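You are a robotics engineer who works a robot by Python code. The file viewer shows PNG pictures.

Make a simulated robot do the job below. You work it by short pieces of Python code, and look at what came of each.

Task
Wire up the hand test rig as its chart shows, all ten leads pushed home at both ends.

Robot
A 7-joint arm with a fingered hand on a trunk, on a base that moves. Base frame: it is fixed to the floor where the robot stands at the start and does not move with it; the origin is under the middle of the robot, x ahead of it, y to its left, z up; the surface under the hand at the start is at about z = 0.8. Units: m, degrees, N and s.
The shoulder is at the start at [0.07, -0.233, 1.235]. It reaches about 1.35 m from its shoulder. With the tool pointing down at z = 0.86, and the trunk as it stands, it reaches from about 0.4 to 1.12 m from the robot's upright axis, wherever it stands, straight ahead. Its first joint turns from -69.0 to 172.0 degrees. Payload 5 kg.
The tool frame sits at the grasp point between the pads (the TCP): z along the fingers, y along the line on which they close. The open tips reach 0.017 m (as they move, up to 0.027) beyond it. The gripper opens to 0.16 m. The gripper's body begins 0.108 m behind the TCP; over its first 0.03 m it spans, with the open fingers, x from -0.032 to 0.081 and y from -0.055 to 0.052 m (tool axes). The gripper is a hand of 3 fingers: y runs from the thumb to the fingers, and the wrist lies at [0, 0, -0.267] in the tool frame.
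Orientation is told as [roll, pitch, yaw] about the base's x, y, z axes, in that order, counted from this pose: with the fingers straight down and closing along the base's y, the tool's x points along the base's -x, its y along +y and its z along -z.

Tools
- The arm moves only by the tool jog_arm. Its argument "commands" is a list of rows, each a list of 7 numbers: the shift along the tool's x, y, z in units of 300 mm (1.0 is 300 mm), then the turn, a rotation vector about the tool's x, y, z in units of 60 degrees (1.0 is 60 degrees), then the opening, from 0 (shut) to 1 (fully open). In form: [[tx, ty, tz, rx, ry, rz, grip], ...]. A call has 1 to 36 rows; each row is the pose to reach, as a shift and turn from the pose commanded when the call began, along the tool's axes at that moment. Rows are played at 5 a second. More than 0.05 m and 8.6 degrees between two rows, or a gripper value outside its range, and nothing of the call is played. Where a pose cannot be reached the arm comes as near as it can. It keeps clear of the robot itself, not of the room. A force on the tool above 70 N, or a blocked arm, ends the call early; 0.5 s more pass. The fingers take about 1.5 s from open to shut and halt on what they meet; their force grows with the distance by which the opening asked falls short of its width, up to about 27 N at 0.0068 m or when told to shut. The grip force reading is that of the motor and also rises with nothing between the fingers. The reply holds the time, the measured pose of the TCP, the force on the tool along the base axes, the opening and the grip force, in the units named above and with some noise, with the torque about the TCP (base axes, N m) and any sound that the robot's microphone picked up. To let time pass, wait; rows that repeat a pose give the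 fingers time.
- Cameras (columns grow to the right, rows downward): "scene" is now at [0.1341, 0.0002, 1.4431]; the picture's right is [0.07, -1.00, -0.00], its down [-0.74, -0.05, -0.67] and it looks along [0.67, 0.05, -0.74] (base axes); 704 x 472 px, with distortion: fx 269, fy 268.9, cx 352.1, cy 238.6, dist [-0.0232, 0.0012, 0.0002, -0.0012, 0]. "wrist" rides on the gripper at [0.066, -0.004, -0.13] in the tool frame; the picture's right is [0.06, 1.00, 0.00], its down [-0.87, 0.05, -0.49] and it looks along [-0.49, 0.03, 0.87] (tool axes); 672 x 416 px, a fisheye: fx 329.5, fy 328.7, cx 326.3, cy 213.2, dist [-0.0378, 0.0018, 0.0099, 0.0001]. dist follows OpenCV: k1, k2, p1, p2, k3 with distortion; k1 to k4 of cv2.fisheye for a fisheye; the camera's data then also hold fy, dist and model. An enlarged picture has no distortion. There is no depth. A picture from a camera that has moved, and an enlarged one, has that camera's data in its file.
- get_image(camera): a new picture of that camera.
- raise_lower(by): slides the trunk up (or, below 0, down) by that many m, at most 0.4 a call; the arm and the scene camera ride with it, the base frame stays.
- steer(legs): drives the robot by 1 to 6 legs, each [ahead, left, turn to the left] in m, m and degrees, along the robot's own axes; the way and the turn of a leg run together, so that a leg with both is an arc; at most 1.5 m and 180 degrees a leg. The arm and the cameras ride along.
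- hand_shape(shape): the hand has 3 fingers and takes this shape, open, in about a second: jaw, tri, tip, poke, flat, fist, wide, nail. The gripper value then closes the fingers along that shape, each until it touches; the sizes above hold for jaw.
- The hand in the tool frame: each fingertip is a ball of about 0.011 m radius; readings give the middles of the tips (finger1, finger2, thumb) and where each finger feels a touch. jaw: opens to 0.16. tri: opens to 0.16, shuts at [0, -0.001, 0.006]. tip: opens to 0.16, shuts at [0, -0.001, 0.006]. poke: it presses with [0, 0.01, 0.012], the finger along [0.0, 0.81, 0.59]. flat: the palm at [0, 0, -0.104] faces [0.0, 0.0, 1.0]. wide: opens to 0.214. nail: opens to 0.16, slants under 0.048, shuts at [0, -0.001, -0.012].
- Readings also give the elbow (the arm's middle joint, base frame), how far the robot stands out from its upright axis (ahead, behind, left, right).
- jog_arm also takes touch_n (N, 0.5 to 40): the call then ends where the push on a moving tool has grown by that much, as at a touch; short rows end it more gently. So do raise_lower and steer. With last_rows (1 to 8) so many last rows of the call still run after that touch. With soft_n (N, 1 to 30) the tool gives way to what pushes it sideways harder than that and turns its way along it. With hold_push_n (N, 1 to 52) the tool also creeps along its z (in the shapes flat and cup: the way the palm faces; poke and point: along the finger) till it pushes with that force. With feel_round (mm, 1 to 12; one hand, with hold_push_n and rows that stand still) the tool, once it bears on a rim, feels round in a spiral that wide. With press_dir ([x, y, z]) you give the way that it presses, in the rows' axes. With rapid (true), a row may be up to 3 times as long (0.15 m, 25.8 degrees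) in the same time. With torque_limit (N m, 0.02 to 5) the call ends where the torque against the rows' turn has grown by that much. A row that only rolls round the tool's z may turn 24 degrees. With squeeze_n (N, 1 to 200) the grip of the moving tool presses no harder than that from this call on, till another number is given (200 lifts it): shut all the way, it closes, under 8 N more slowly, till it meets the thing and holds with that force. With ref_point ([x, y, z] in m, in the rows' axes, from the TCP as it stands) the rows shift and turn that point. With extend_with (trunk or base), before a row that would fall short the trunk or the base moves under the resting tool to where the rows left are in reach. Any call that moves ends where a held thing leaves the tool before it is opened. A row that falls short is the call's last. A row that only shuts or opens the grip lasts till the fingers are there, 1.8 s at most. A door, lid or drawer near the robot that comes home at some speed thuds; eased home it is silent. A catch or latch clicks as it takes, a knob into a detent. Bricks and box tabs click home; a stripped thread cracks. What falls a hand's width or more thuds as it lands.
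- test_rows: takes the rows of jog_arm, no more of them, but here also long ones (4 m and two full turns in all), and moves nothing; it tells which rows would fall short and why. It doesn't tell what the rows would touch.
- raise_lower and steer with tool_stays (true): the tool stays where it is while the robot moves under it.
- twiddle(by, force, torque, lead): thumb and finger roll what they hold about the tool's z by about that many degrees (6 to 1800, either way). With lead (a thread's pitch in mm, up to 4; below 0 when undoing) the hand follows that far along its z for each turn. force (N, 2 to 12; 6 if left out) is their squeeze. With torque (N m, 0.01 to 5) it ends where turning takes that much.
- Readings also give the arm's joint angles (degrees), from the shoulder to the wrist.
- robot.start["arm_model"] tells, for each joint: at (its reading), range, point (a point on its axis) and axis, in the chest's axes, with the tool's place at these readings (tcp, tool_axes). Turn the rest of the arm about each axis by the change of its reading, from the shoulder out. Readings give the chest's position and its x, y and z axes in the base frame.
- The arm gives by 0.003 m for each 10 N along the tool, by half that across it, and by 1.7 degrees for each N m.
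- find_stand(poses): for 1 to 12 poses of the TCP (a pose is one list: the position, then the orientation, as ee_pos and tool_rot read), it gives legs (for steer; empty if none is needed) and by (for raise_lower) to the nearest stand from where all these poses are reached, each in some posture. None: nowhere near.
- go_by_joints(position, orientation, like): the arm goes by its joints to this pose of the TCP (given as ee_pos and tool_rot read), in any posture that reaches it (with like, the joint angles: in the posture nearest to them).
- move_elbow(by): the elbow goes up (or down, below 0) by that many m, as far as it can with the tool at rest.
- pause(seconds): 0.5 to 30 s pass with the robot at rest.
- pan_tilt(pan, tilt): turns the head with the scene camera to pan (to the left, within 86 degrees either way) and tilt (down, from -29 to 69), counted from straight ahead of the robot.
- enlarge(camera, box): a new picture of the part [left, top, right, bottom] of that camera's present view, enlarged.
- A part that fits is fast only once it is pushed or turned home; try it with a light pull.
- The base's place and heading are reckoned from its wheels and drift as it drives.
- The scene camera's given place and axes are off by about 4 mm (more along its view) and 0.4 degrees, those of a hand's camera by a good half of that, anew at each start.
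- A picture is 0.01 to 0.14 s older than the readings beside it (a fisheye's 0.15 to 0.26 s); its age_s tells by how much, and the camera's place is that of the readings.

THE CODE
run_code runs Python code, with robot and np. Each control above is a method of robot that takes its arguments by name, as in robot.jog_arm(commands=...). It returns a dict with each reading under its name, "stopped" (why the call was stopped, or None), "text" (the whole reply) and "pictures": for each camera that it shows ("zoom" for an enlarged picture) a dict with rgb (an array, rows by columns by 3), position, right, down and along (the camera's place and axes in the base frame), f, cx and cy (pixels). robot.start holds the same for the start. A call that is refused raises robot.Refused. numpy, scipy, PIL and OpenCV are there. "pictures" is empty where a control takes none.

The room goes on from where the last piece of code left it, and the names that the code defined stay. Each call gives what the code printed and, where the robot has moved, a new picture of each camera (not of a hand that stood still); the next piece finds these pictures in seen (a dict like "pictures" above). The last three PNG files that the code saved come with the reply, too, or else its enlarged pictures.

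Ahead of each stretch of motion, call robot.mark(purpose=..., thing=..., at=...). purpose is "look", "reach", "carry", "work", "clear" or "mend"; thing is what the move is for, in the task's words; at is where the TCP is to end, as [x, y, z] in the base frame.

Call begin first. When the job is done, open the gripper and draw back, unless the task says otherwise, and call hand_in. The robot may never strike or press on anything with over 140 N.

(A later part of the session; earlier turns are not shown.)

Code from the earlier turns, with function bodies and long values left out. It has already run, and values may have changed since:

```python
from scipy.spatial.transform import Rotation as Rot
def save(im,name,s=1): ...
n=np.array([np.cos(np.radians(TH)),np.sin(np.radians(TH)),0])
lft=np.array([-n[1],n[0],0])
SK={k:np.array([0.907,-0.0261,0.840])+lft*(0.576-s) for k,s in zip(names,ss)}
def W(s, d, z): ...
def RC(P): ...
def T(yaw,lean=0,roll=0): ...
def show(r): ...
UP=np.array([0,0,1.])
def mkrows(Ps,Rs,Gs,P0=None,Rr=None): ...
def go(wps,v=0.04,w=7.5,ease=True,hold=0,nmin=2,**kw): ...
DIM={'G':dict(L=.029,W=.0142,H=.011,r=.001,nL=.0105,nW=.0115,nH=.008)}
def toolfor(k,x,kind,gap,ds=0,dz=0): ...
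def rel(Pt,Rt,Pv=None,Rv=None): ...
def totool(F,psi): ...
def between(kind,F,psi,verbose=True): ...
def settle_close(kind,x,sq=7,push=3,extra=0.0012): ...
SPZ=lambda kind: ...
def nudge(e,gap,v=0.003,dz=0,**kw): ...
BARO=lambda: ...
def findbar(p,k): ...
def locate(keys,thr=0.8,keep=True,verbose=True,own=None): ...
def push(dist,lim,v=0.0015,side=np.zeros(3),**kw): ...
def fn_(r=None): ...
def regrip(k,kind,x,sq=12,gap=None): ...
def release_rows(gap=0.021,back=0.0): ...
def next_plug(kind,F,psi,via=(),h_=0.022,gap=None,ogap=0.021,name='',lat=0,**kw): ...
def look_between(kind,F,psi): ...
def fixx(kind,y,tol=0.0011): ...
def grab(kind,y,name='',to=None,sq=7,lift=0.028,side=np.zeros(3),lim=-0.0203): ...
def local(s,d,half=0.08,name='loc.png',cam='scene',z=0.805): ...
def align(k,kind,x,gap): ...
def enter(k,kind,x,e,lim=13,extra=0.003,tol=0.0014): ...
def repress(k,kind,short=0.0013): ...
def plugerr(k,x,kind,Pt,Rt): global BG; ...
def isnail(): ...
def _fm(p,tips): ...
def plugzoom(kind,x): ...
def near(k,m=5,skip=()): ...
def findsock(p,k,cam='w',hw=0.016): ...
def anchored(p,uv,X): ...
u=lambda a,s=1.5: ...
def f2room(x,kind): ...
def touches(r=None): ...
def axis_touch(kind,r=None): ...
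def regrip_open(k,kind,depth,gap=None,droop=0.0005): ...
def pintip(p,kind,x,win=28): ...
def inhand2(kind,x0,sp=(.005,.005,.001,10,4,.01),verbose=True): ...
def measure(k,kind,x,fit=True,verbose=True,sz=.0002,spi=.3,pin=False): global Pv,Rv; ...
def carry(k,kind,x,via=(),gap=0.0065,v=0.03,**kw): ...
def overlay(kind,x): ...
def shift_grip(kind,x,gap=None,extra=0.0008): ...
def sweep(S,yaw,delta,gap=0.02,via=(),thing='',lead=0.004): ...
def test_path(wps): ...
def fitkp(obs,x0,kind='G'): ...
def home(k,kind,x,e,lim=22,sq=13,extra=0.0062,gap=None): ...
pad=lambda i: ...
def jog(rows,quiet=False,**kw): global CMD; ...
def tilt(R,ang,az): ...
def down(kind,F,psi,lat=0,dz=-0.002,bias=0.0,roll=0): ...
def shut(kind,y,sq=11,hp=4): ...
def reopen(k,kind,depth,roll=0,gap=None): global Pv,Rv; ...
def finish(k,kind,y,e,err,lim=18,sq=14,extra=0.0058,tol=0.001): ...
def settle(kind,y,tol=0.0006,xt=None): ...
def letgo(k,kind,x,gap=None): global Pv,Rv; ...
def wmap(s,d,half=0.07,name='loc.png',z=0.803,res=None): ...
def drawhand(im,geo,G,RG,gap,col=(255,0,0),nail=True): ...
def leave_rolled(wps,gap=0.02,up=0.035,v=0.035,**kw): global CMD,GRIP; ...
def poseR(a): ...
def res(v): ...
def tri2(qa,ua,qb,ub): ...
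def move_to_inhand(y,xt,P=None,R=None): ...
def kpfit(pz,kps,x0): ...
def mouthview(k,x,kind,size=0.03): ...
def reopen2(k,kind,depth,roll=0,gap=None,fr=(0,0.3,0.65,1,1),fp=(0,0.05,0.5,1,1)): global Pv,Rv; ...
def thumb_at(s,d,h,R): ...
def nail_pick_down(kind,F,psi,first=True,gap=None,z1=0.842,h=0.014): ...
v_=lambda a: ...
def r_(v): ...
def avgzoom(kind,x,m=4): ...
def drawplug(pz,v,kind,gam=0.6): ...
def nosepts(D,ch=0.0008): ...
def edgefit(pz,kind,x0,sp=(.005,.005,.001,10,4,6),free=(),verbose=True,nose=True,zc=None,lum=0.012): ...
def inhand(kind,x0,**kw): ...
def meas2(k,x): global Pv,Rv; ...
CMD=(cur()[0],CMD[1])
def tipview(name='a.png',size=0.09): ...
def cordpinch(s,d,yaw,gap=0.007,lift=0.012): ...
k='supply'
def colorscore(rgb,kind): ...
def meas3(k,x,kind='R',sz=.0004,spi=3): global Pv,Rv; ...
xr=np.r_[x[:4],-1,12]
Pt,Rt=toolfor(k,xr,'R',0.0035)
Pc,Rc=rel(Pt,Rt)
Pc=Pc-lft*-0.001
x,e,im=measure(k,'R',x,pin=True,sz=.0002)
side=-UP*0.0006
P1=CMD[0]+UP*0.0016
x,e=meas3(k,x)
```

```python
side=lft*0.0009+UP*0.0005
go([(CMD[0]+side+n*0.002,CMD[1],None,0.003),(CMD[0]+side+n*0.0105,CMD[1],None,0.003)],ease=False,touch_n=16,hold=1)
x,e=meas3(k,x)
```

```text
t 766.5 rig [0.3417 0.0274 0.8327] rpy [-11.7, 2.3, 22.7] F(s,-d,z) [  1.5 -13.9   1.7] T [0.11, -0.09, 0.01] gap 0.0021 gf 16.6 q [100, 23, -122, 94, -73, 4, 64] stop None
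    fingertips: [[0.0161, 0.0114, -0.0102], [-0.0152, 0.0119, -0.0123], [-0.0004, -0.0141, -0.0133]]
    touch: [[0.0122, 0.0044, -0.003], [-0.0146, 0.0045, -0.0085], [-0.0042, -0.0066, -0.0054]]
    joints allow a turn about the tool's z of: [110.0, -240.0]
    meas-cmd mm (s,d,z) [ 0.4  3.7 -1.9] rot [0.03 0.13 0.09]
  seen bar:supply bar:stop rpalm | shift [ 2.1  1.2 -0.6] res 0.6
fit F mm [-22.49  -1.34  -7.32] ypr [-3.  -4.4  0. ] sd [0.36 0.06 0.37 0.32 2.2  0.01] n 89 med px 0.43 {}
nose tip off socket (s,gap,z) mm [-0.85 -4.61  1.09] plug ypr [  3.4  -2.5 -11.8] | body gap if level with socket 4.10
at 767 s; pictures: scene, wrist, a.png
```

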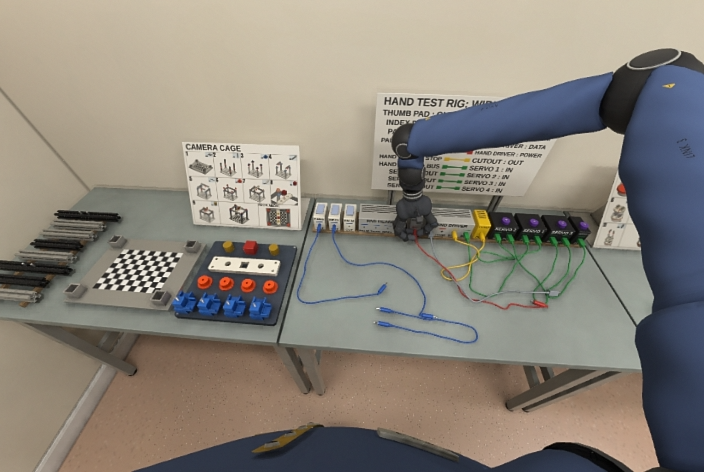

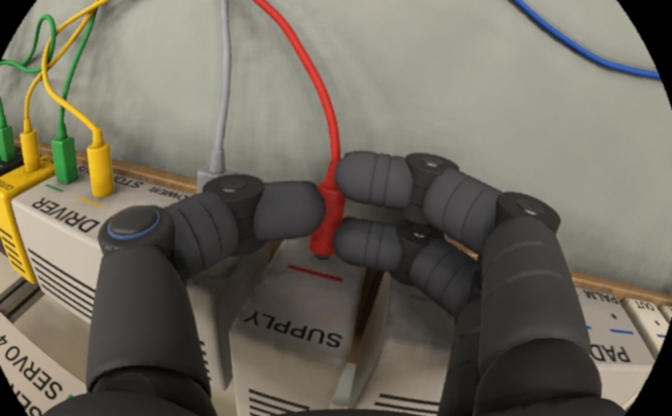

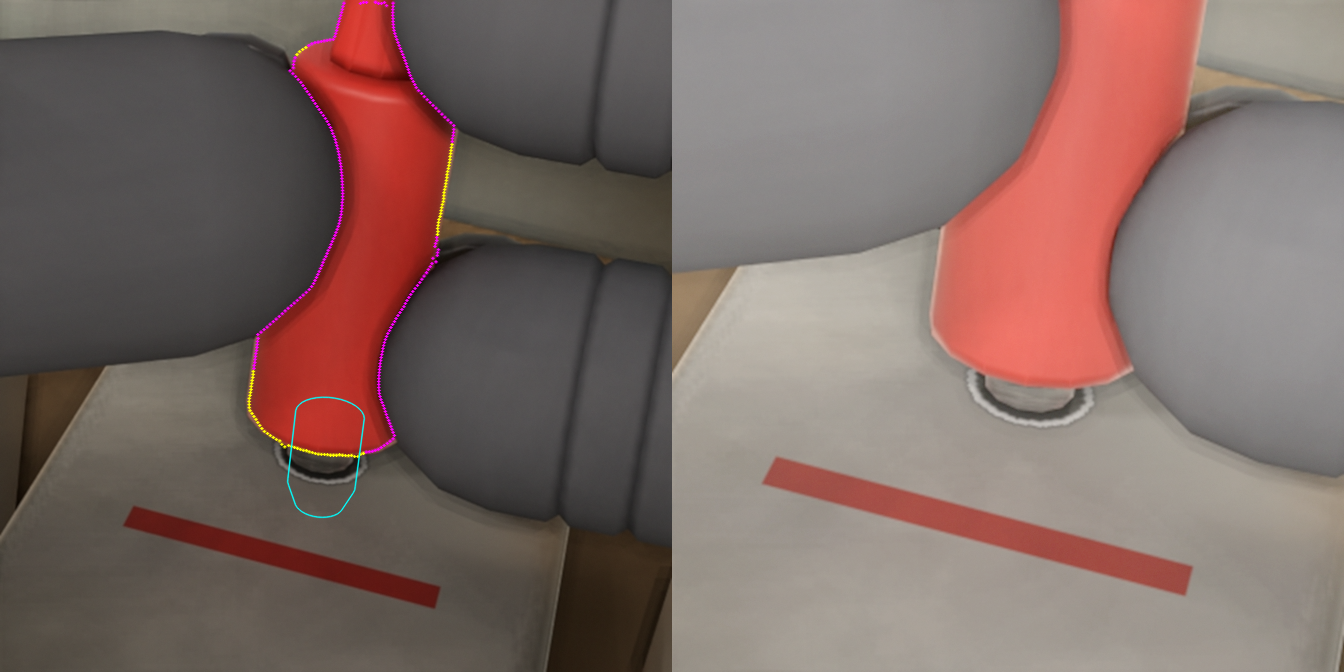

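```python
jog(mkrows([CMD[0]],[CMD[1]],[0]),squeeze_n=24,quiet=True)
push(0.0028,6,v=0.003,hold=1,side=lft*0.0008)
x,e=meas3(k,x)
```

```text
t 767.7 rig [0.3402 0.0252 0.8331] rpy [-11.7, 2.2, 22.7] F(s,-d,z) [  2.1 -17.1   3.6] T [0.07, -0.18, 0.0] gap 0.0016 gf 23.5 q [99, 23, -122, 94, -73, 4, 64] stop None
    fingertips: [[0.0161, 0.0114, -0.0102], [-0.0152, 0.0119, -0.0123], [-0.0004, -0.0141, -0.0133]]
    touch: [[0.0132, 0.0032, -0.0026], [-0.0154, 0.005, -0.0081], [-0.0046, -0.0061, -0.0054]]
    joints allow a turn about the tool's z of: [110.0, -240.0]
    heard: snap
    meas-cmd mm (s,d,z) [-0.3  4.3 -1.5] rot [0.07 0.04 0.09]
  seen bar:supply power bar:stop rpalm | shift [ 1.9 -1.3 -0.6] res 1.2
fit F mm [-21.78  -1.64  -7.22] ypr [-3.  -3.8  0. ] sd [0.39 0.07 0.39 0.34 2.35 0.01] n 82 med px 0.62 {}
nose tip off socket (s,gap,z) mm [-0.8  -7.84  1.57] plug ypr [  3.3  -2.1 -11.8] | body gap if level with socket 0.51
at 768 s; pictures: scene, wrist, a.png
```

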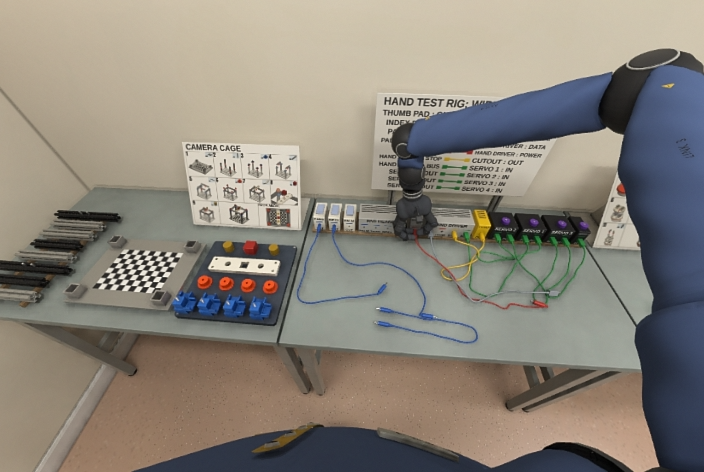

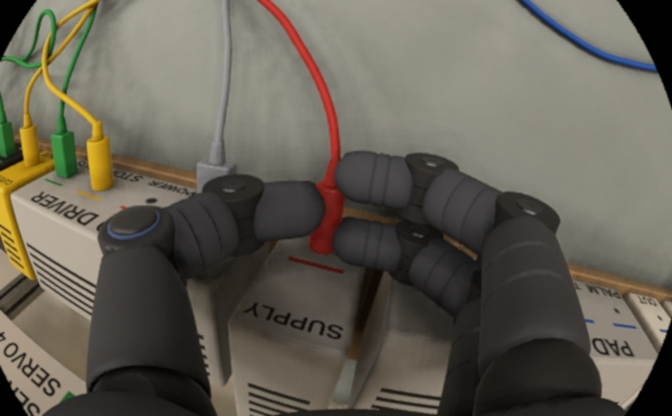

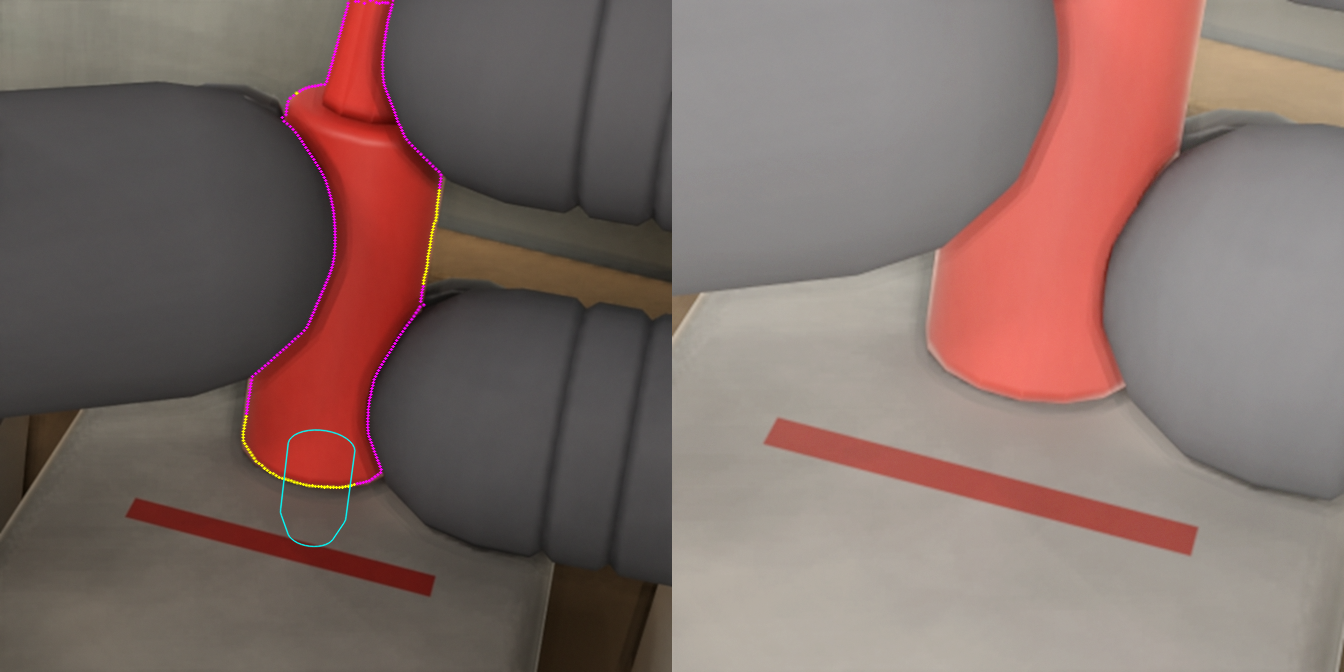

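```python
hov=W(.342,.056,.882);robot.mark(purpose='clear',thing='red plug in the supply',at=list(hov))
leave_rolled([(hov,T(25.5),0.03)],gap=0.017,up=0.036,v=0.04)
LAST=robot.hand_shape(shape='jaw');GRIP=1.0;show(LAST)
XJ=np.array([-.0252,-.0016,.0087,-7.5,0,0])
Pt,Rt=toolfor(k,XJ,'R',-DIM['R']['nL']+0.0005);print(RC(Pt))
robot.mark(purpose='reach',thing='red plug in the supply',at=list(Pt))
Pc,Rc=rel(Pt,Rt)
go([(Pc+UP*0.034-n*0.012,Rc,0.06,0.012),(Pc+UP*0.028-n*0.004,Rc,0.021,0.010),(Pc+UP*0.022-n*0.002,Rc,0.021,0.012)],ease=False,hold=2)
Pv,Rv=locate([k]+near(k,4,skip=[k]),own=k)
xs=np.r_[Rv.T@(SK[k]-n*0.0005-Pv),-7.5,0,0];y,im=inhand('R',xs,sp=[.005,.005,.0005,5,2,.01]);plugerr(k,y,'R',Pv,Rv);save(im,'a.png')
```

```text
t 770.3 rig [0.341  0.0556 0.8808] rpy [0.0, -0.4, 25.1] F(s,-d,z) [-0.4 -0.2  0.6] T [-0.01, -0.01, 0.0] gap 0.0265 gf 0.1 q [104, 32, -121, 104, -64, 6, 62] stop None
    fingertips: [[0.0151, 0.0247, -0.0107], [-0.0155, 0.0245, -0.0109], [0.0004, -0.0265, -0.0133]]
    joints allow a turn about the tool's z of: [110.0, -240.0]
    meas-cmd mm (s,d,z) [-1.  -0.4 -1.2] rot [ 0.17 -0.36 -0.4 ]
t 771.2 rig [0.3406 0.0555 0.8808] rpy [-0.1, -0.4, 25.2] F(s,-d,z) [ 0.3 -0.3  0.5] T [0.01, 0.01, 0.01] gap 0.1583 gf 0.0 q [104, 32, -121, 104, -64, 6, 62] stop None
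    fingertips: [[0.0154, 0.086, 0.0082], [-0.0145, 0.0862, 0.0075], [0.0, -0.0908, 0.0058]]
[0.3431 0.0257 0.8476]
t 774.3 rig [0.3413 0.0285 0.8686] rpy [0.2, 0.4, 25.1] F(s,-d,z) [ 1.5 -0.4 -1.1] T [0.0, 0.03, 0.03] gap 0.0205 gf 0.1 q [103, 31, -121, 99, -64, 7, 60] stop None
    mean force: [0.12, 0.08, -0.24]
    fingertips: [[0.0155, 0.0199, 0.0059], [-0.0142, 0.0201, 0.0066], [0.0001, -0.0232, 0.0051]]
    joints allow a turn about the tool's z of: [110.0, -240.0]
    meas-cmd mm (s,d,z) [-1.2  0.4 -1.8] rot [-0.    0.14 -0.04]
  seen bar:supply power bar:stop rpalm bar:rpalm | shift [ 1.6 -0.6 -0.1] res 1.7
fit F mm [-27.88  -0.42  30.25] ypr [-7.2 -3.2  0. ] sd [0.19 0.04 0.33 0.16 1.21 0.01] n 254 med px 0.37 {}
nose tip off socket (s,gap,z) mm [-0.65 -9.25 -0.27] plug ypr [ 0.6 -2.9 -0.1] | body gap if level with socket 0.34
at 774 s; pictures: scene, wrist, a.png
```

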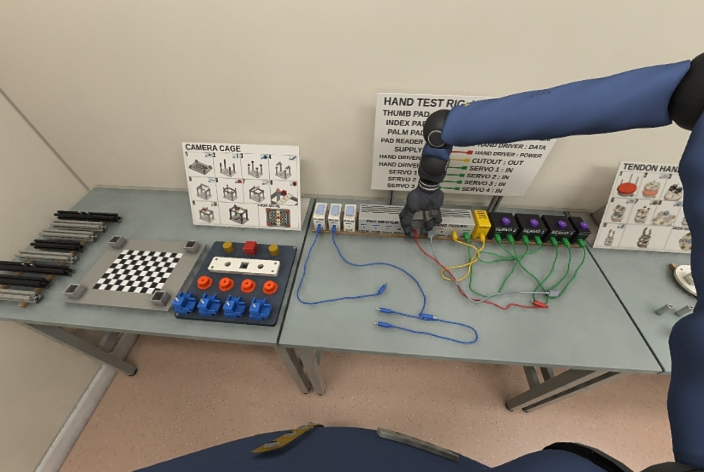

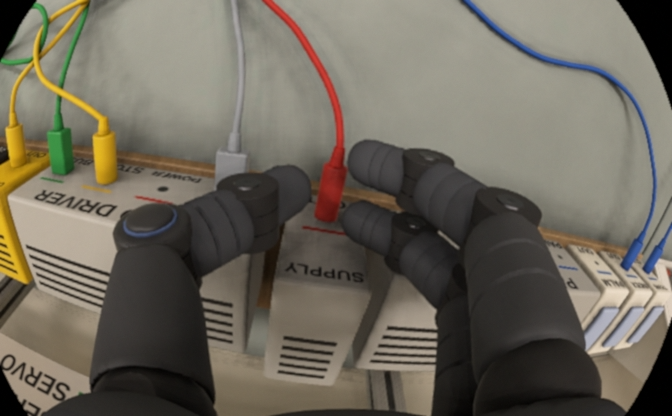

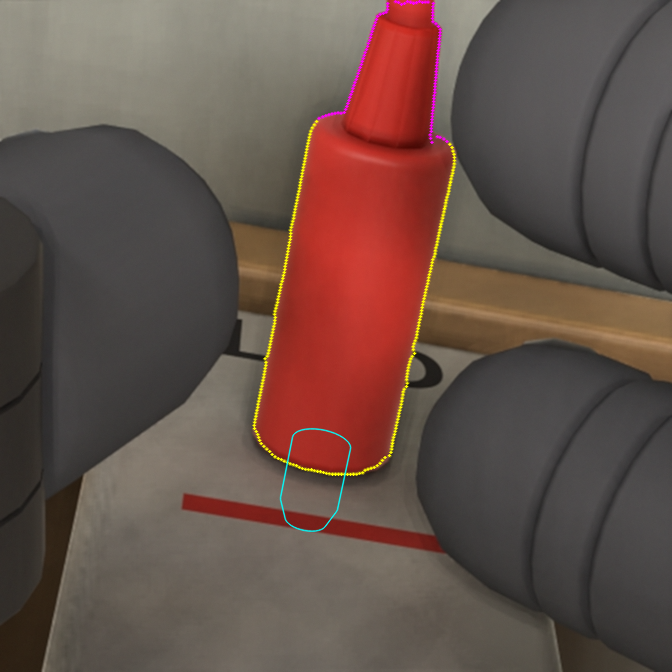

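```python
XJ=np.array([-.0252,-.002,.0050,-7.2,0,0]);R=CMD[1]
Pn=CMD[0]+R@(y[:3]-XJ[:3])
go([(Pn+UP*0.008,R,0.019,0.015),(Pn,R,0.019,0.006)],ease=False,hold=1,touch_n=4)
Pv,Rv=locate([k]+near(k,4,skip=[k]),own=k)
xs=np.r_[Rv.T@(SK[k]-n*0.0005-Pv),-7.2,-3,0];y,im=inhand('R',xs,sp=[.005,.005,.0005,5,2,.01]);plugerr(k,y,'R',Pv,Rv);save(im,'a.png')
```

```text
t 775.8 rig [0.3401 0.0264 0.8445] rpy [0.1, 0.4, 25.1] F(s,-d,z) [ 0.1 -0.   0. ] T [-0.02, -0.03, -0.01] gap 0.019 gf 0.0 q [101, 30, -122, 98, -63, 6, 59] stop None
    fingertips: [[0.0155, 0.0199, 0.0059], [-0.015, 0.0208, 0.006], [-0.0002, -0.0226, 0.005]]
    joints allow a turn about the tool's z of: [120.0, -240.0]
    meas-cmd mm (s,d,z) [-0.3  0.6 -0.7] rot [-0.09  0.09 -0.04]
  seen bar:supply power bar:stop rpalm bar:rpalm palm | shift [ 1.9 -0.1  1.4] res 1.3
fit F mm [-24.16  -2.92   6.74] ypr [-7.5 -4.3  0. ] sd [0.15 0.04 0.26 0.14 1.02 0.01] n 292 med px 0.54 {}
nose tip off socket (s,gap,z) mm [-0.02 -9.17  0.22] plug ypr [ 0.4 -3.9  0. ] | body gap if level with socket 0.27
at 776 s; pictures: scene, wrist, a.png
```

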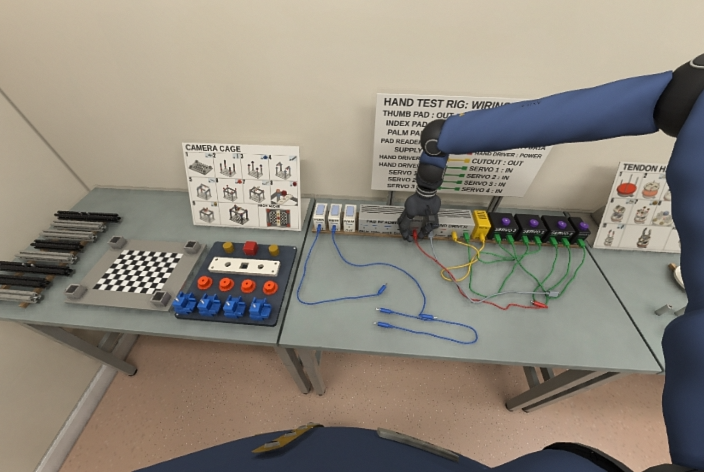

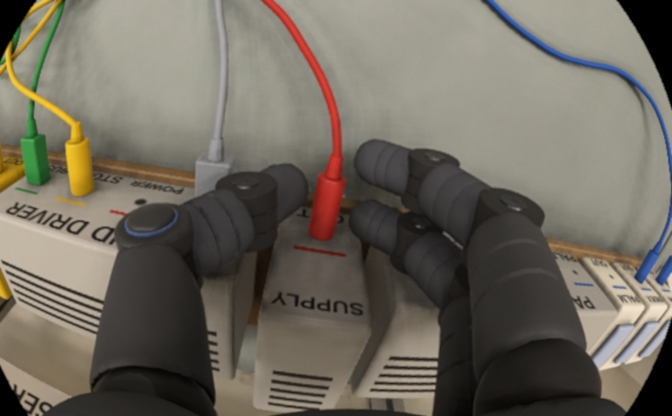

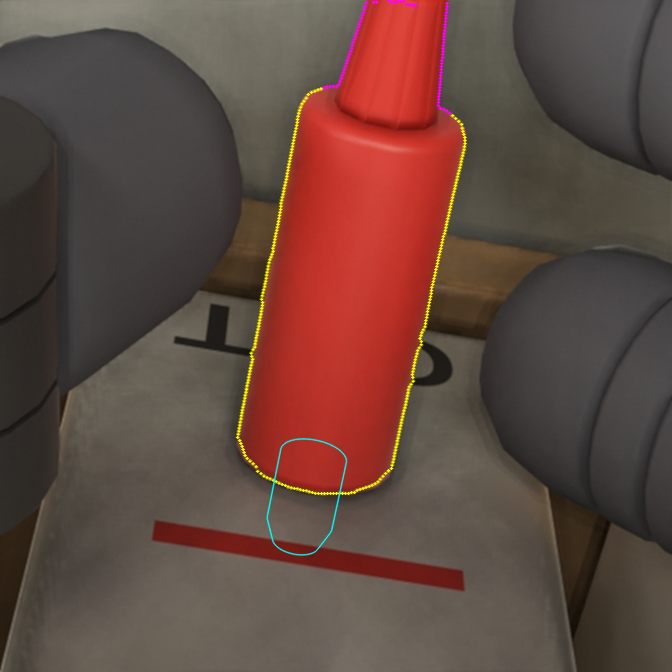

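```python
R=CMD[1];Pn=CMD[0]+R@np.array([0.0011,-0.0006,0.0026])
go([(Pn,R,0.019,0.004)],ease=False,hold=1,quiet=True)
Pv,Rv=locate([k]+near(k,4,skip=[k]),own=k)
xs=np.r_[Rv.T@(SK[k]-n*0.0005-Pv),-7.2,-3,0];y,im=inhand('R',xs,sp=[.005,.005,.0005,5,2,.01]);plugerr(k,y,'R',Pv,Rv)
if abs(y[2]-0.0043)<0.0013 and abs(y[0]+0.0253)<0.0013:
    jog(mkrows([CMD[0]]*2,[R]*2,[0,0]),squeeze_n=14);x,e=meas3(k,y)
```

```text
seen bar:supply bar:stop rpalm bar:rpalm palm | shift [ 2.8 -0.8  0.1] res 1.0
fit F mm [-25.87  -2.04   4.08] ypr [-7.4 -4.1  0. ] sd [0.16 0.03 0.25 0.14 0.99 0.01] n 291 med px 0.54 {}
nose tip off socket (s,gap,z) mm [-0.13 -9.09  0.29] plug ypr [ 0.5 -3.8  0.1] | body gap if level with socket 0.30
t 778.1 rig [0.3399 0.0274 0.8415] rpy [0.1, 0.4, 25.1] F(s,-d,z) [-0.6  0.2  0.2] T [-0.01, 0.02, -0.06] gap 0.004 gf 13.4 q [101, 30, -122, 98, -63, 6, 59] stop None
    mean force: [-0.27, 0.09, 0.03]
    fingertips: [[0.0151, 0.0138, 0.0057], [-0.015, 0.0128, 0.0074], [0.0, -0.0152, 0.0046]]
    touch: [[0.0142, 0.0048, 0.0047], [-0.0142, 0.0059, 0.0042], [-0.0013, -0.006, 0.0041]]
    joints allow a turn about the tool's z of: [120.0, -240.0]
    meas-cmd mm (s,d,z) [-1.3  0.6 -1.1] rot [-0.09  0.09 -0.04]
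  seen bar:supply power bar:stop rpalm bar:rpalm palm | shift [ 2.7 -0.9 -0.2] res 1.0
fit F mm [-26.32  -1.94   4.05] ypr [-6.6 -1.9  0. ] sd [0.27 0.05 0.31 0.26 1.63 0.01] n 130 med px 0.27 {}
nose tip off socket (s,gap,z) mm [-0.29 -9.37 -0.62] plug ypr [ 1.3 -1.6  0. ] | body gap if level with socket 0.41
at 778 s; pictures: scene, wrist, a.png
```

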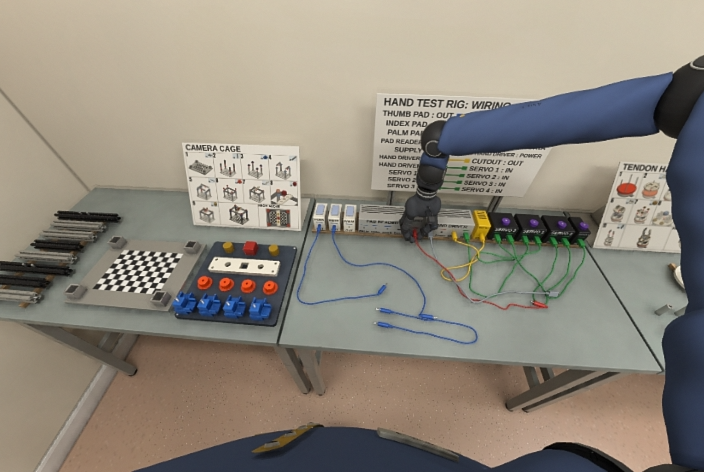

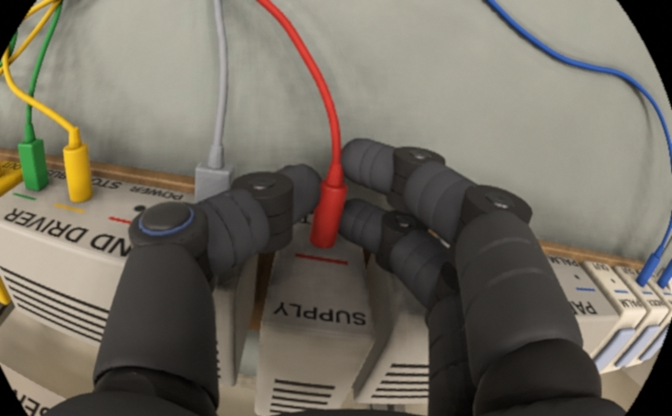

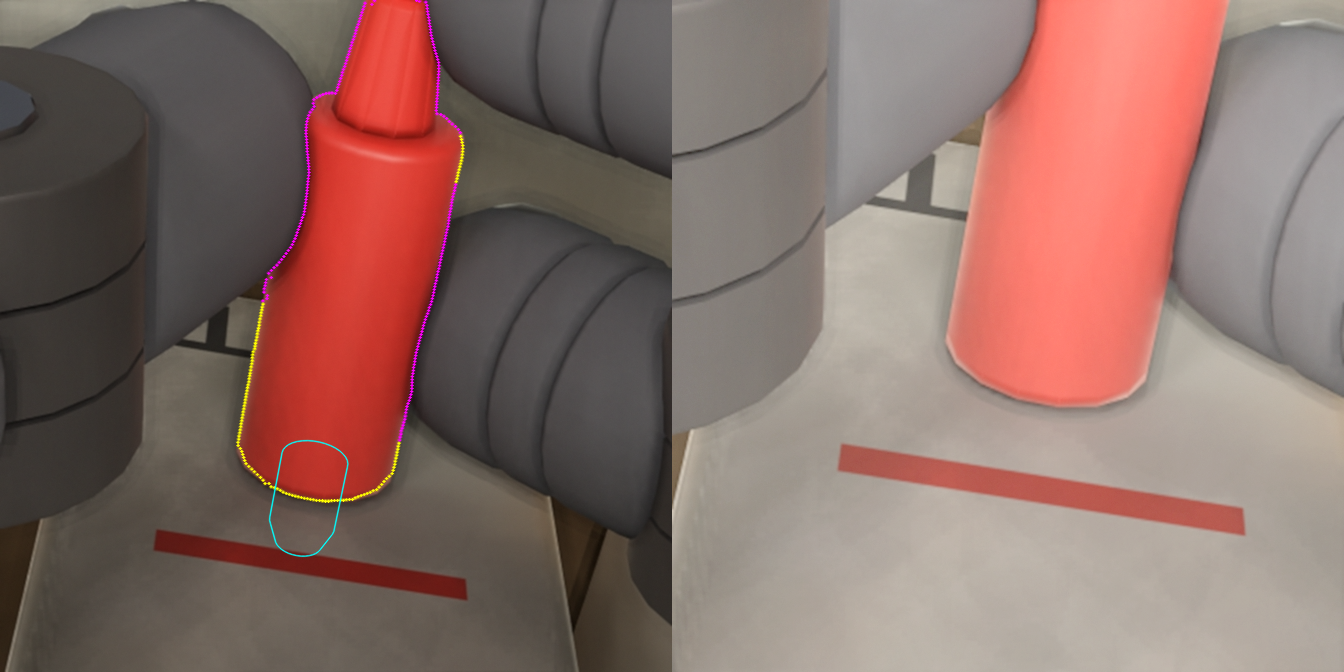

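```python
robot.mark(purpose='carry',thing='red plug to the power socket of the driver',at=list(W(.438,.04,.843)))
jog(mkrows([CMD[0]],[CMD[1]],[0]),squeeze_n=20,quiet=True)
go([(CMD[0]-n*0.016,CMD[1],None,0.005)],ease=False,touch_n=16,hold=1)
x,e=meas3(k,x)
```

```text
t 780.0 rig [0.3396 0.0431 0.8401] rpy [0.1, 0.4, 25.1] F(s,-d,z) [-0.5 -1.1  0. ] T [0.01, -0.02, -0.02] gap 0.0039 gf 20.6 q [101, 31, -122, 100, -63, 5, 60] stop None
    fingertips: [[0.0151, 0.0138, 0.0057], [-0.0148, 0.0131, 0.0062], [0.0, -0.0152, 0.0046]]
    touch: [[0.0142, 0.0055, 0.0054], [-0.0136, 0.0055, 0.004], [-0.0002, -0.0056, 0.0049]]
    joints allow a turn about the tool's z of: [110.0, -240.0]
    heard: pop
    meas-cmd mm (s,d,z) [-1.6  0.3 -2.5] rot [-0.09  0.09 -0.04]
  seen supply bar:supply bar:stop palm bar:palm | shift [ 3.  -1.1  0.2] res 1.1
fit F mm [-26.88  -1.92   4.25] ypr [-6.1 -2.5  0. ] sd [0.27 0.05 0.32 0.26 1.56 0.01] n 144 med px 0.44 {}
nose tip off socket (s,gap,z) mm [-0.82  5.64 -1.76] plug ypr [ 1.8 -2.2  0. ] | body gap if level with socket 16.25
at 780 s; pictures: scene, wrist, a.png
```

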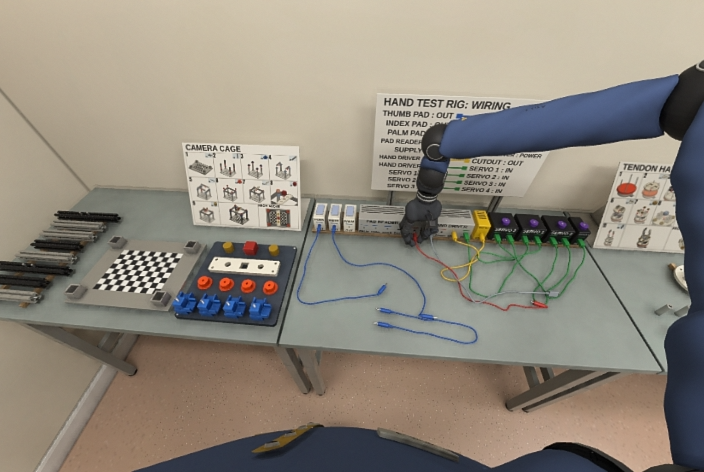

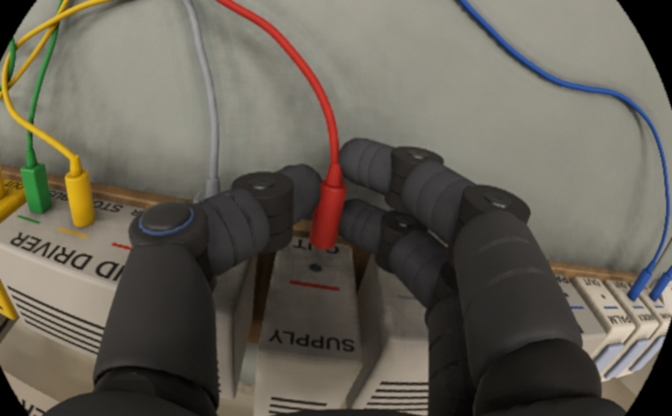

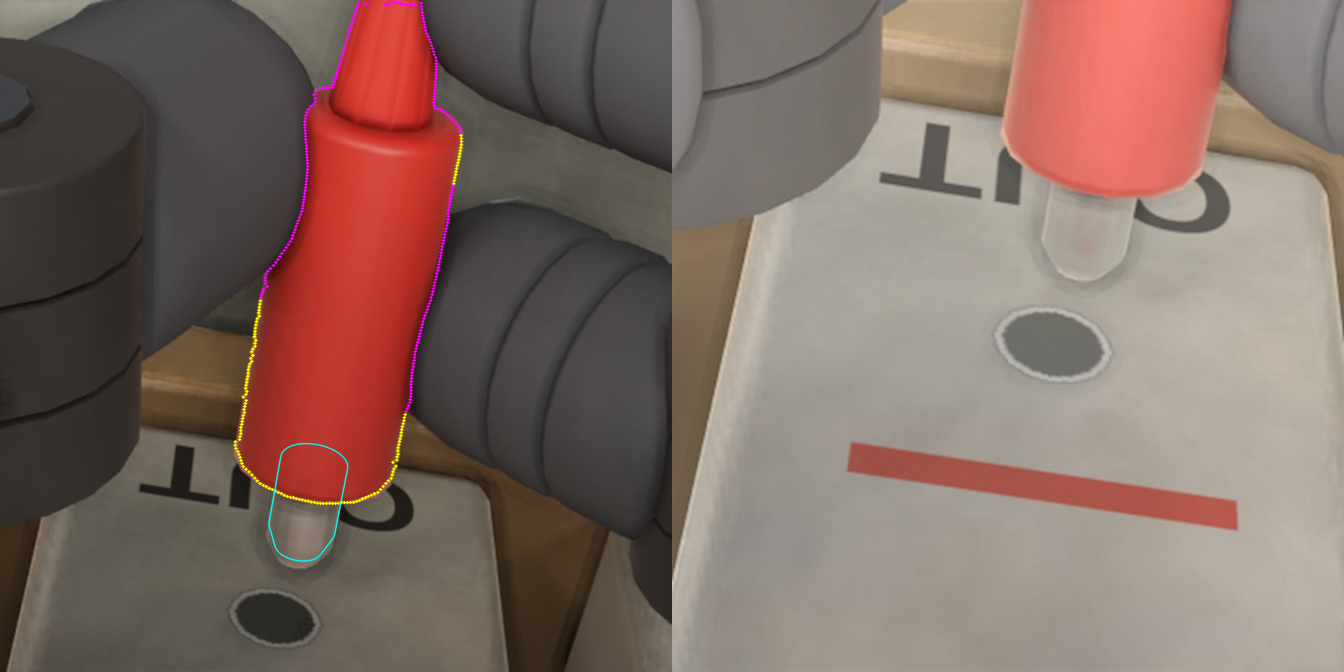

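```python
x,im=inhand2('R',x,sp=(.005,.005,.0003,10,4,.01));k='power'
Pt,Rt=toolfor(k,np.r_[x[:5],0],'R',0.006);Pc,Rc=rel(Pt,Rt);P=CMD[0];print(RC(Pt),np.degrees(Rot.from_matrix(Rc@CMD[1].T).as_rotvec()))
go([(P+UP*0.027-n*0.004-lft*0.006,CMD[1],None,0.035),(P+UP*0.031-n*0.006-lft*0.05,Rc,None,0.05),(Pc+UP*0.026-n*0.004+lft*0.003,Rc,None,0.05),(Pc+UP*0.012-n*0.002,Rc,None,0.025),(Pc,Rc,None,0.012)],ease=False,hold=1,squeeze_n=13)
x,e,im=measure(k,'R',x,pin=True,sz=.0003);save(np.hstack([im,mouthview(k,x,'R',0.035)[:,672:]]),'a.png')
```

```text
pin [299. 529.] pred [301. 522.] q 2.64
fit F mm [-27.31  -2.01   4.25] ypr [-6.7 -6.7  0. ] sd [0.19 0.03 0.25 0.15 0.6  0.01] n 144 med px 0.58 {}
[0.4384 0.0419 0.8463] [-1.8081  6.1348 -1.1158]
t 781.5 rig [0.4405 0.0453 0.844 ] rpy [1.2, 6.3, 24.2] F(s,-d,z) [ 0.1 -0.3  0.2] T [0.05, -0.01, 0.03] gap 0.0037 gf 13.1 q [102, 37, -124, 96, -66, 12, 51] stop None
    fingertips: [[0.0146, 0.0131, 0.0067], [-0.0152, 0.0132, 0.0066], [0.0, -0.0152, 0.0046]]
    touch: [[0.0136, 0.0046, 0.0057], [-0.0139, 0.0062, 0.004], [-0.0009, -0.0059, 0.0054]]
    joints allow a turn about the tool's z of: [120.0, -230.0]
    meas-cmd mm (s,d,z) [ 1.   3.5 -4. ] rot [ 0.25 -0.22  0.1 ]
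  seen power bar:power rindex bar:rindex rthumb bar:rthumb | shift [-0.8 -1.9 -0.7] res 1.1
pin [306. 518.] pred [307. 515.] q 2.62
fit F mm [-27.18  -1.81   4.35] ypr [-6.6 -6.4  0. ] sd [0.19 0.03 0.25 0.16 0.61 0.01] n 142 med px 0.55 {}
nose tip off socket (s,gap,z) mm [ 2.75  6.13 -0.61] plug ypr [ 0.2 -0.1  0.4] | body gap if level with socket 15.66
at 782 s; pictures: scene, wrist, a.png
```

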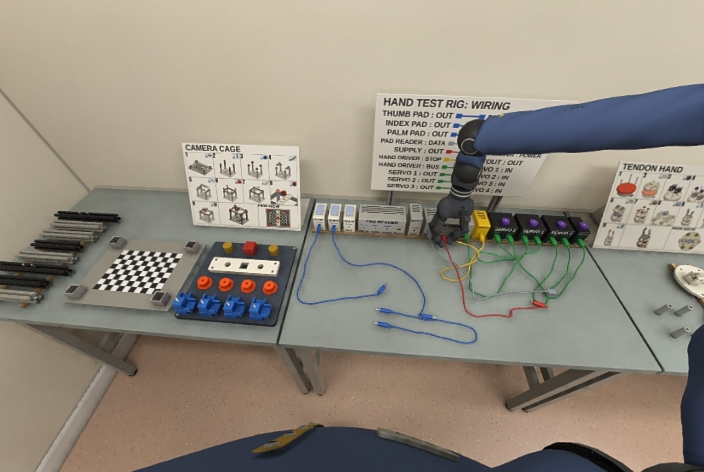

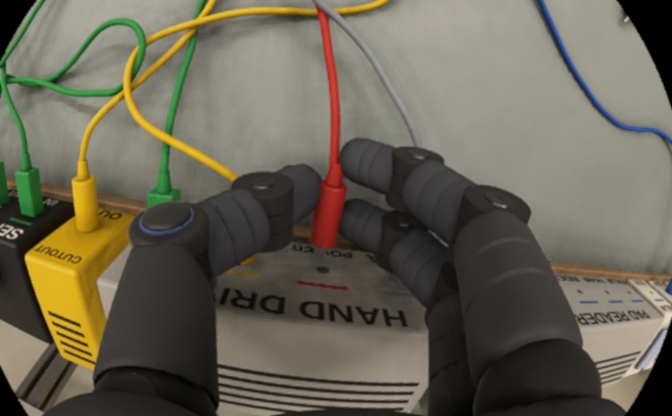

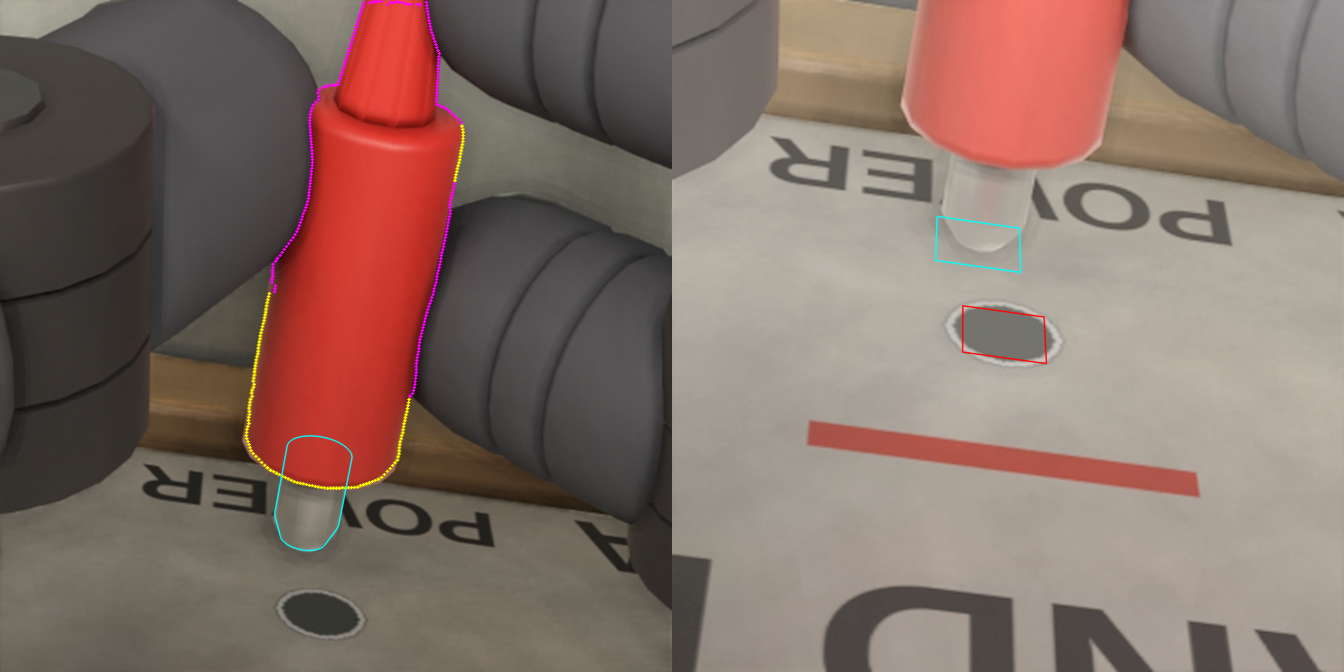

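```python
x[4]=-4.6;Pc,Rc,ang=align(k,'R',x,0.0025);print(ang)
robot.mark(purpose='work',thing='red plug into the power socket of the driver',at=list(Pc+n*0.011))
go([(Pc,Rc,None,0.005)],ease=False,hold=1,touch_n=3)
x,e,im=measure(k,'R',x,pin=True,sz=.0003);save(np.hstack([im,mouthview(k,x,'R',0.035)[:,672:]]),'a.png')
```

```text
1.7655135041673238
t 782.7 rig [0.437  0.0413 0.8453] rpy [0.9, 4.7, 23.8] F(s,-d,z) [0.9 0.  0.3] T [0.05, 0.01, 0.01] gap 0.0035 gf 13.2 q [103, 37, -125, 97, -64, 11, 53] stop stopped in row 3: the force on the tool changed by as much as was asked; the commanded pose now lies on the row's line, as far along as the tool got
    fingertips: [[0.0146, 0.0131, 0.0067], [-0.0152, 0.0132, 0.0066], [0.0, -0.0152, 0.0046]]
    touch: [[0.013, 0.0041, 0.0052], [-0.0144, 0.0097, 0.0044], [-0.0016, -0.0063, 0.005]]
    joints allow a turn about the tool's z of: [120.0, -230.0]
    stopped in row 3: the force on the tool changed by as much as was asked; the commanded pose now lies on the row's line, as far along as the tool got
    meas-cmd mm (s,d,z) [-1.2  1.2 -2.7] rot [ 0.11 -0.13 -0.04]
  seen power bar:power rindex bar:rindex rthumb bar:rthumb rpalm | shift [ 2.8 -0.4  0.9] res 1.2
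pin [300. 522.] pred [303. 516.] q 3.27
fit F mm [-27.25  -2.13   4.35] ypr [-7.  -6.6  0. ] sd [0.19 0.04 0.26 0.16 0.6  0.01] n 140 med px 0.63 {}
nose tip off socket (s,gap,z) mm [1.03 3.03 0.61] plug ypr [-0.7 -1.8  0.3] | body gap if level with socket 12.04
at 783 s; pictures: scene, wrist, a.png
```

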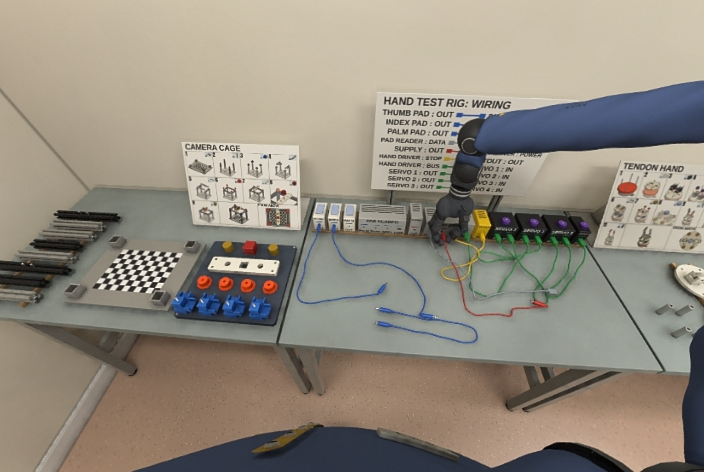

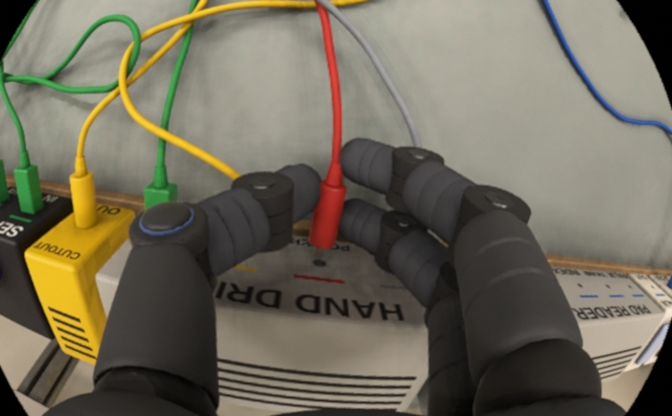

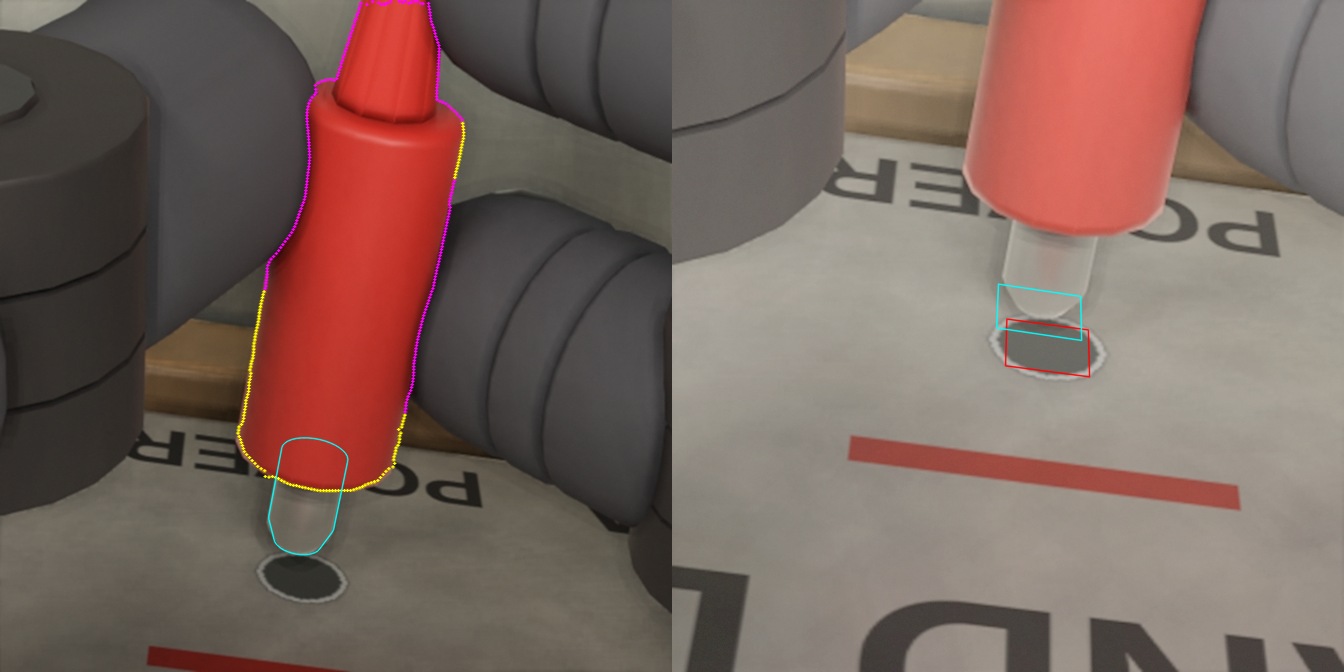

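```python
side=lft*0.0002-UP*0.0002
go([(CMD[0]+side+n*0.002,CMD[1],None,0.003),(CMD[0]+side+n*(e[1]+0.0045),CMD[1],None,0.002)],ease=False,touch_n=6)
x,e=meas3(k,x)
```

```text
t 784.0 rig [0.4372 0.035  0.8455] rpy [1.1, 4.8, 23.7] F(s,-d,z) [ 0.4 -5.2  2. ] T [0.06, 0.03, 0.07] gap 0.0033 gf 13.0 q [103, 36, -125, 96, -64, 12, 52] stop None
    fingertips: [[0.0148, 0.0124, 0.0061], [-0.0151, 0.0139, 0.0074], [0.0, -0.0152, 0.0046]]
    touch: [[0.0143, 0.0041, 0.0051], [-0.0146, 0.0125, 0.0038], [-0.0011, -0.0062, 0.0046]]
    joints allow a turn about the tool's z of: [120.0, -230.0]
    meas-cmd mm (s,d,z) [-0.8  2.4 -2.3] rot [ 0.25  0.04 -0.16]
  seen bar:power rindex bar:rindex rthumb rpalm | shift [ 2.7  0.  -0.6] res 1.4
fit F mm [-26.64  -0.54   4.44] ypr [-3.5 -5.   0. ] sd [0.31 0.06 0.39 0.28 1.83 0.01] n 120 med px 0.76 {}
nose tip off socket (s,gap,z) mm [-0.39 -2.05  0.44] plug ypr [ 2.9 -0.1  0.7] | body gap if level with socket 6.91
at 784 s; pictures: scene, wrist, a.png
```

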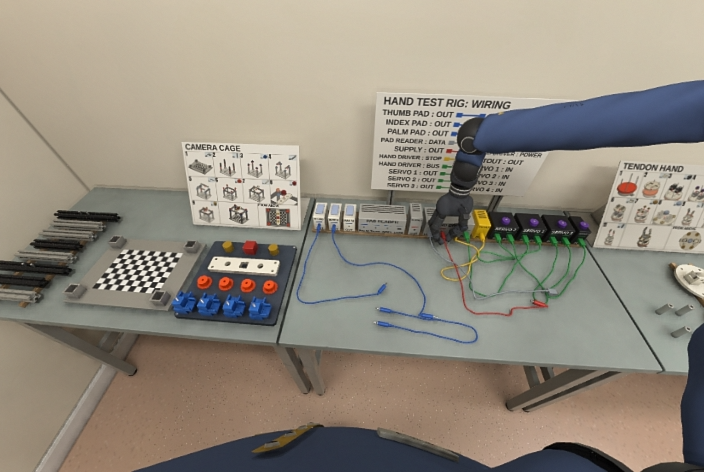

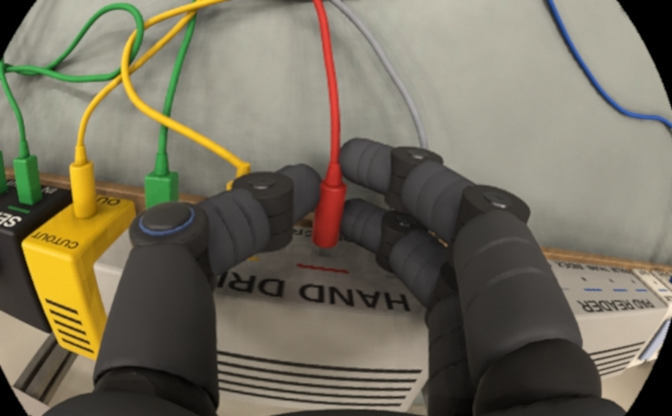

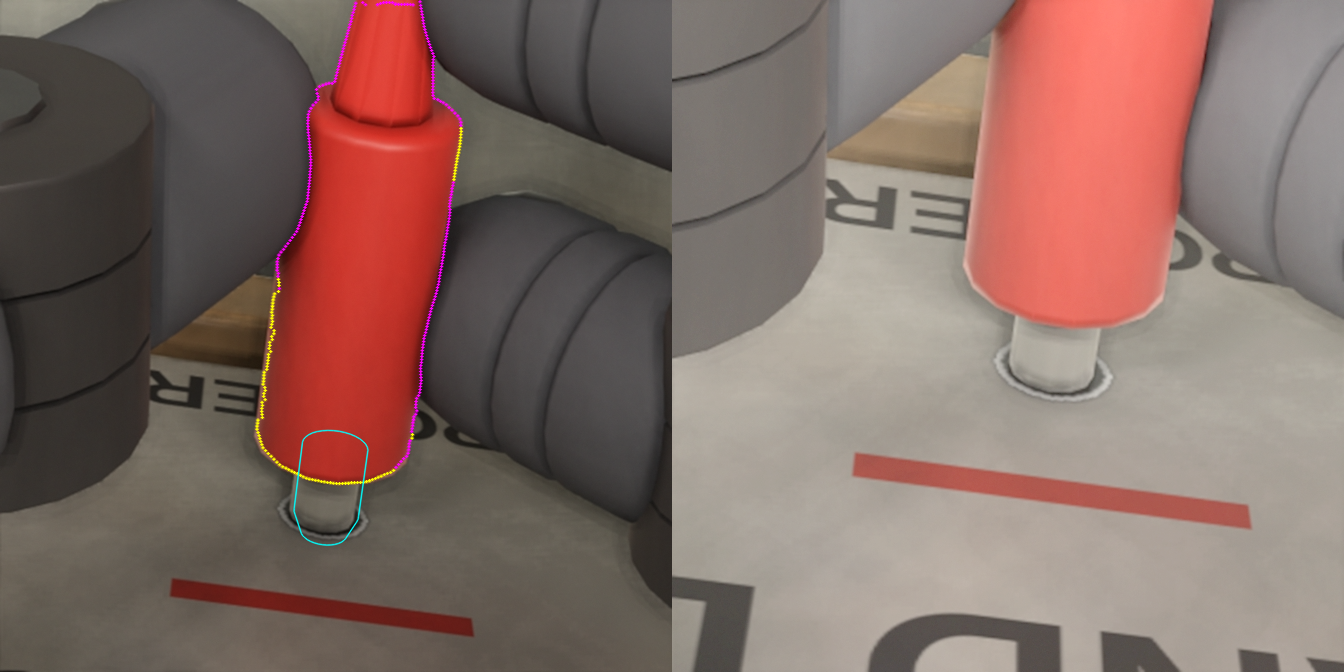

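```python
jog(mkrows([CMD[0]],[CMD[1]],[0]),squeeze_n=24,quiet=True)
go([(CMD[0]+lft*0.0005+n*0.0095,CMD[1],None,0.003)],ease=False,touch_n=17,hold=1)
x,e=meas3(k,x)
```

```text
t 785.8 rig [0.4384 0.0269 0.8443] rpy [0.8, 5.1, 24.0] F(s,-d,z) [  2.5 -13.9   4.8] T [0.21, 0.04, 0.16] gap 0.0034 gf 24.0 q [103, 36, -125, 94, -65, 12, 51] stop None
    fingertips: [[0.0142, 0.0117, 0.006], [-0.0149, 0.0126, 0.0063], [0.0001, -0.0135, 0.0047]]
    touch: [[0.0138, 0.004, 0.006], [-0.0161, 0.0163, 0.0037], [0.0003, -0.0059, 0.0049]]
    joints allow a turn about the tool's z of: [120.0, -230.0]
    heard: snap
    meas-cmd mm (s,d,z) [ 1.   3.8 -3.5] rot [-0.14  0.19  0.16]
  seen rindex rthumb rpalm | shift [ 1.2  1.3 -0.3] res 0.9
fit F mm [-26.62  -0.32   4.62] ypr [-3.3 -2.7  0. ] sd [0.33 0.05 0.38 0.31 1.99 0.01] n 122 med px 0.78 {}
nose tip off socket (s,gap,z) mm [-1.2  -8.53 -1.56] plug ypr [3.5 2.5 0.5] | body gap if level with socket 1.28
at 786 s; pictures: scene, wrist, a.png
```

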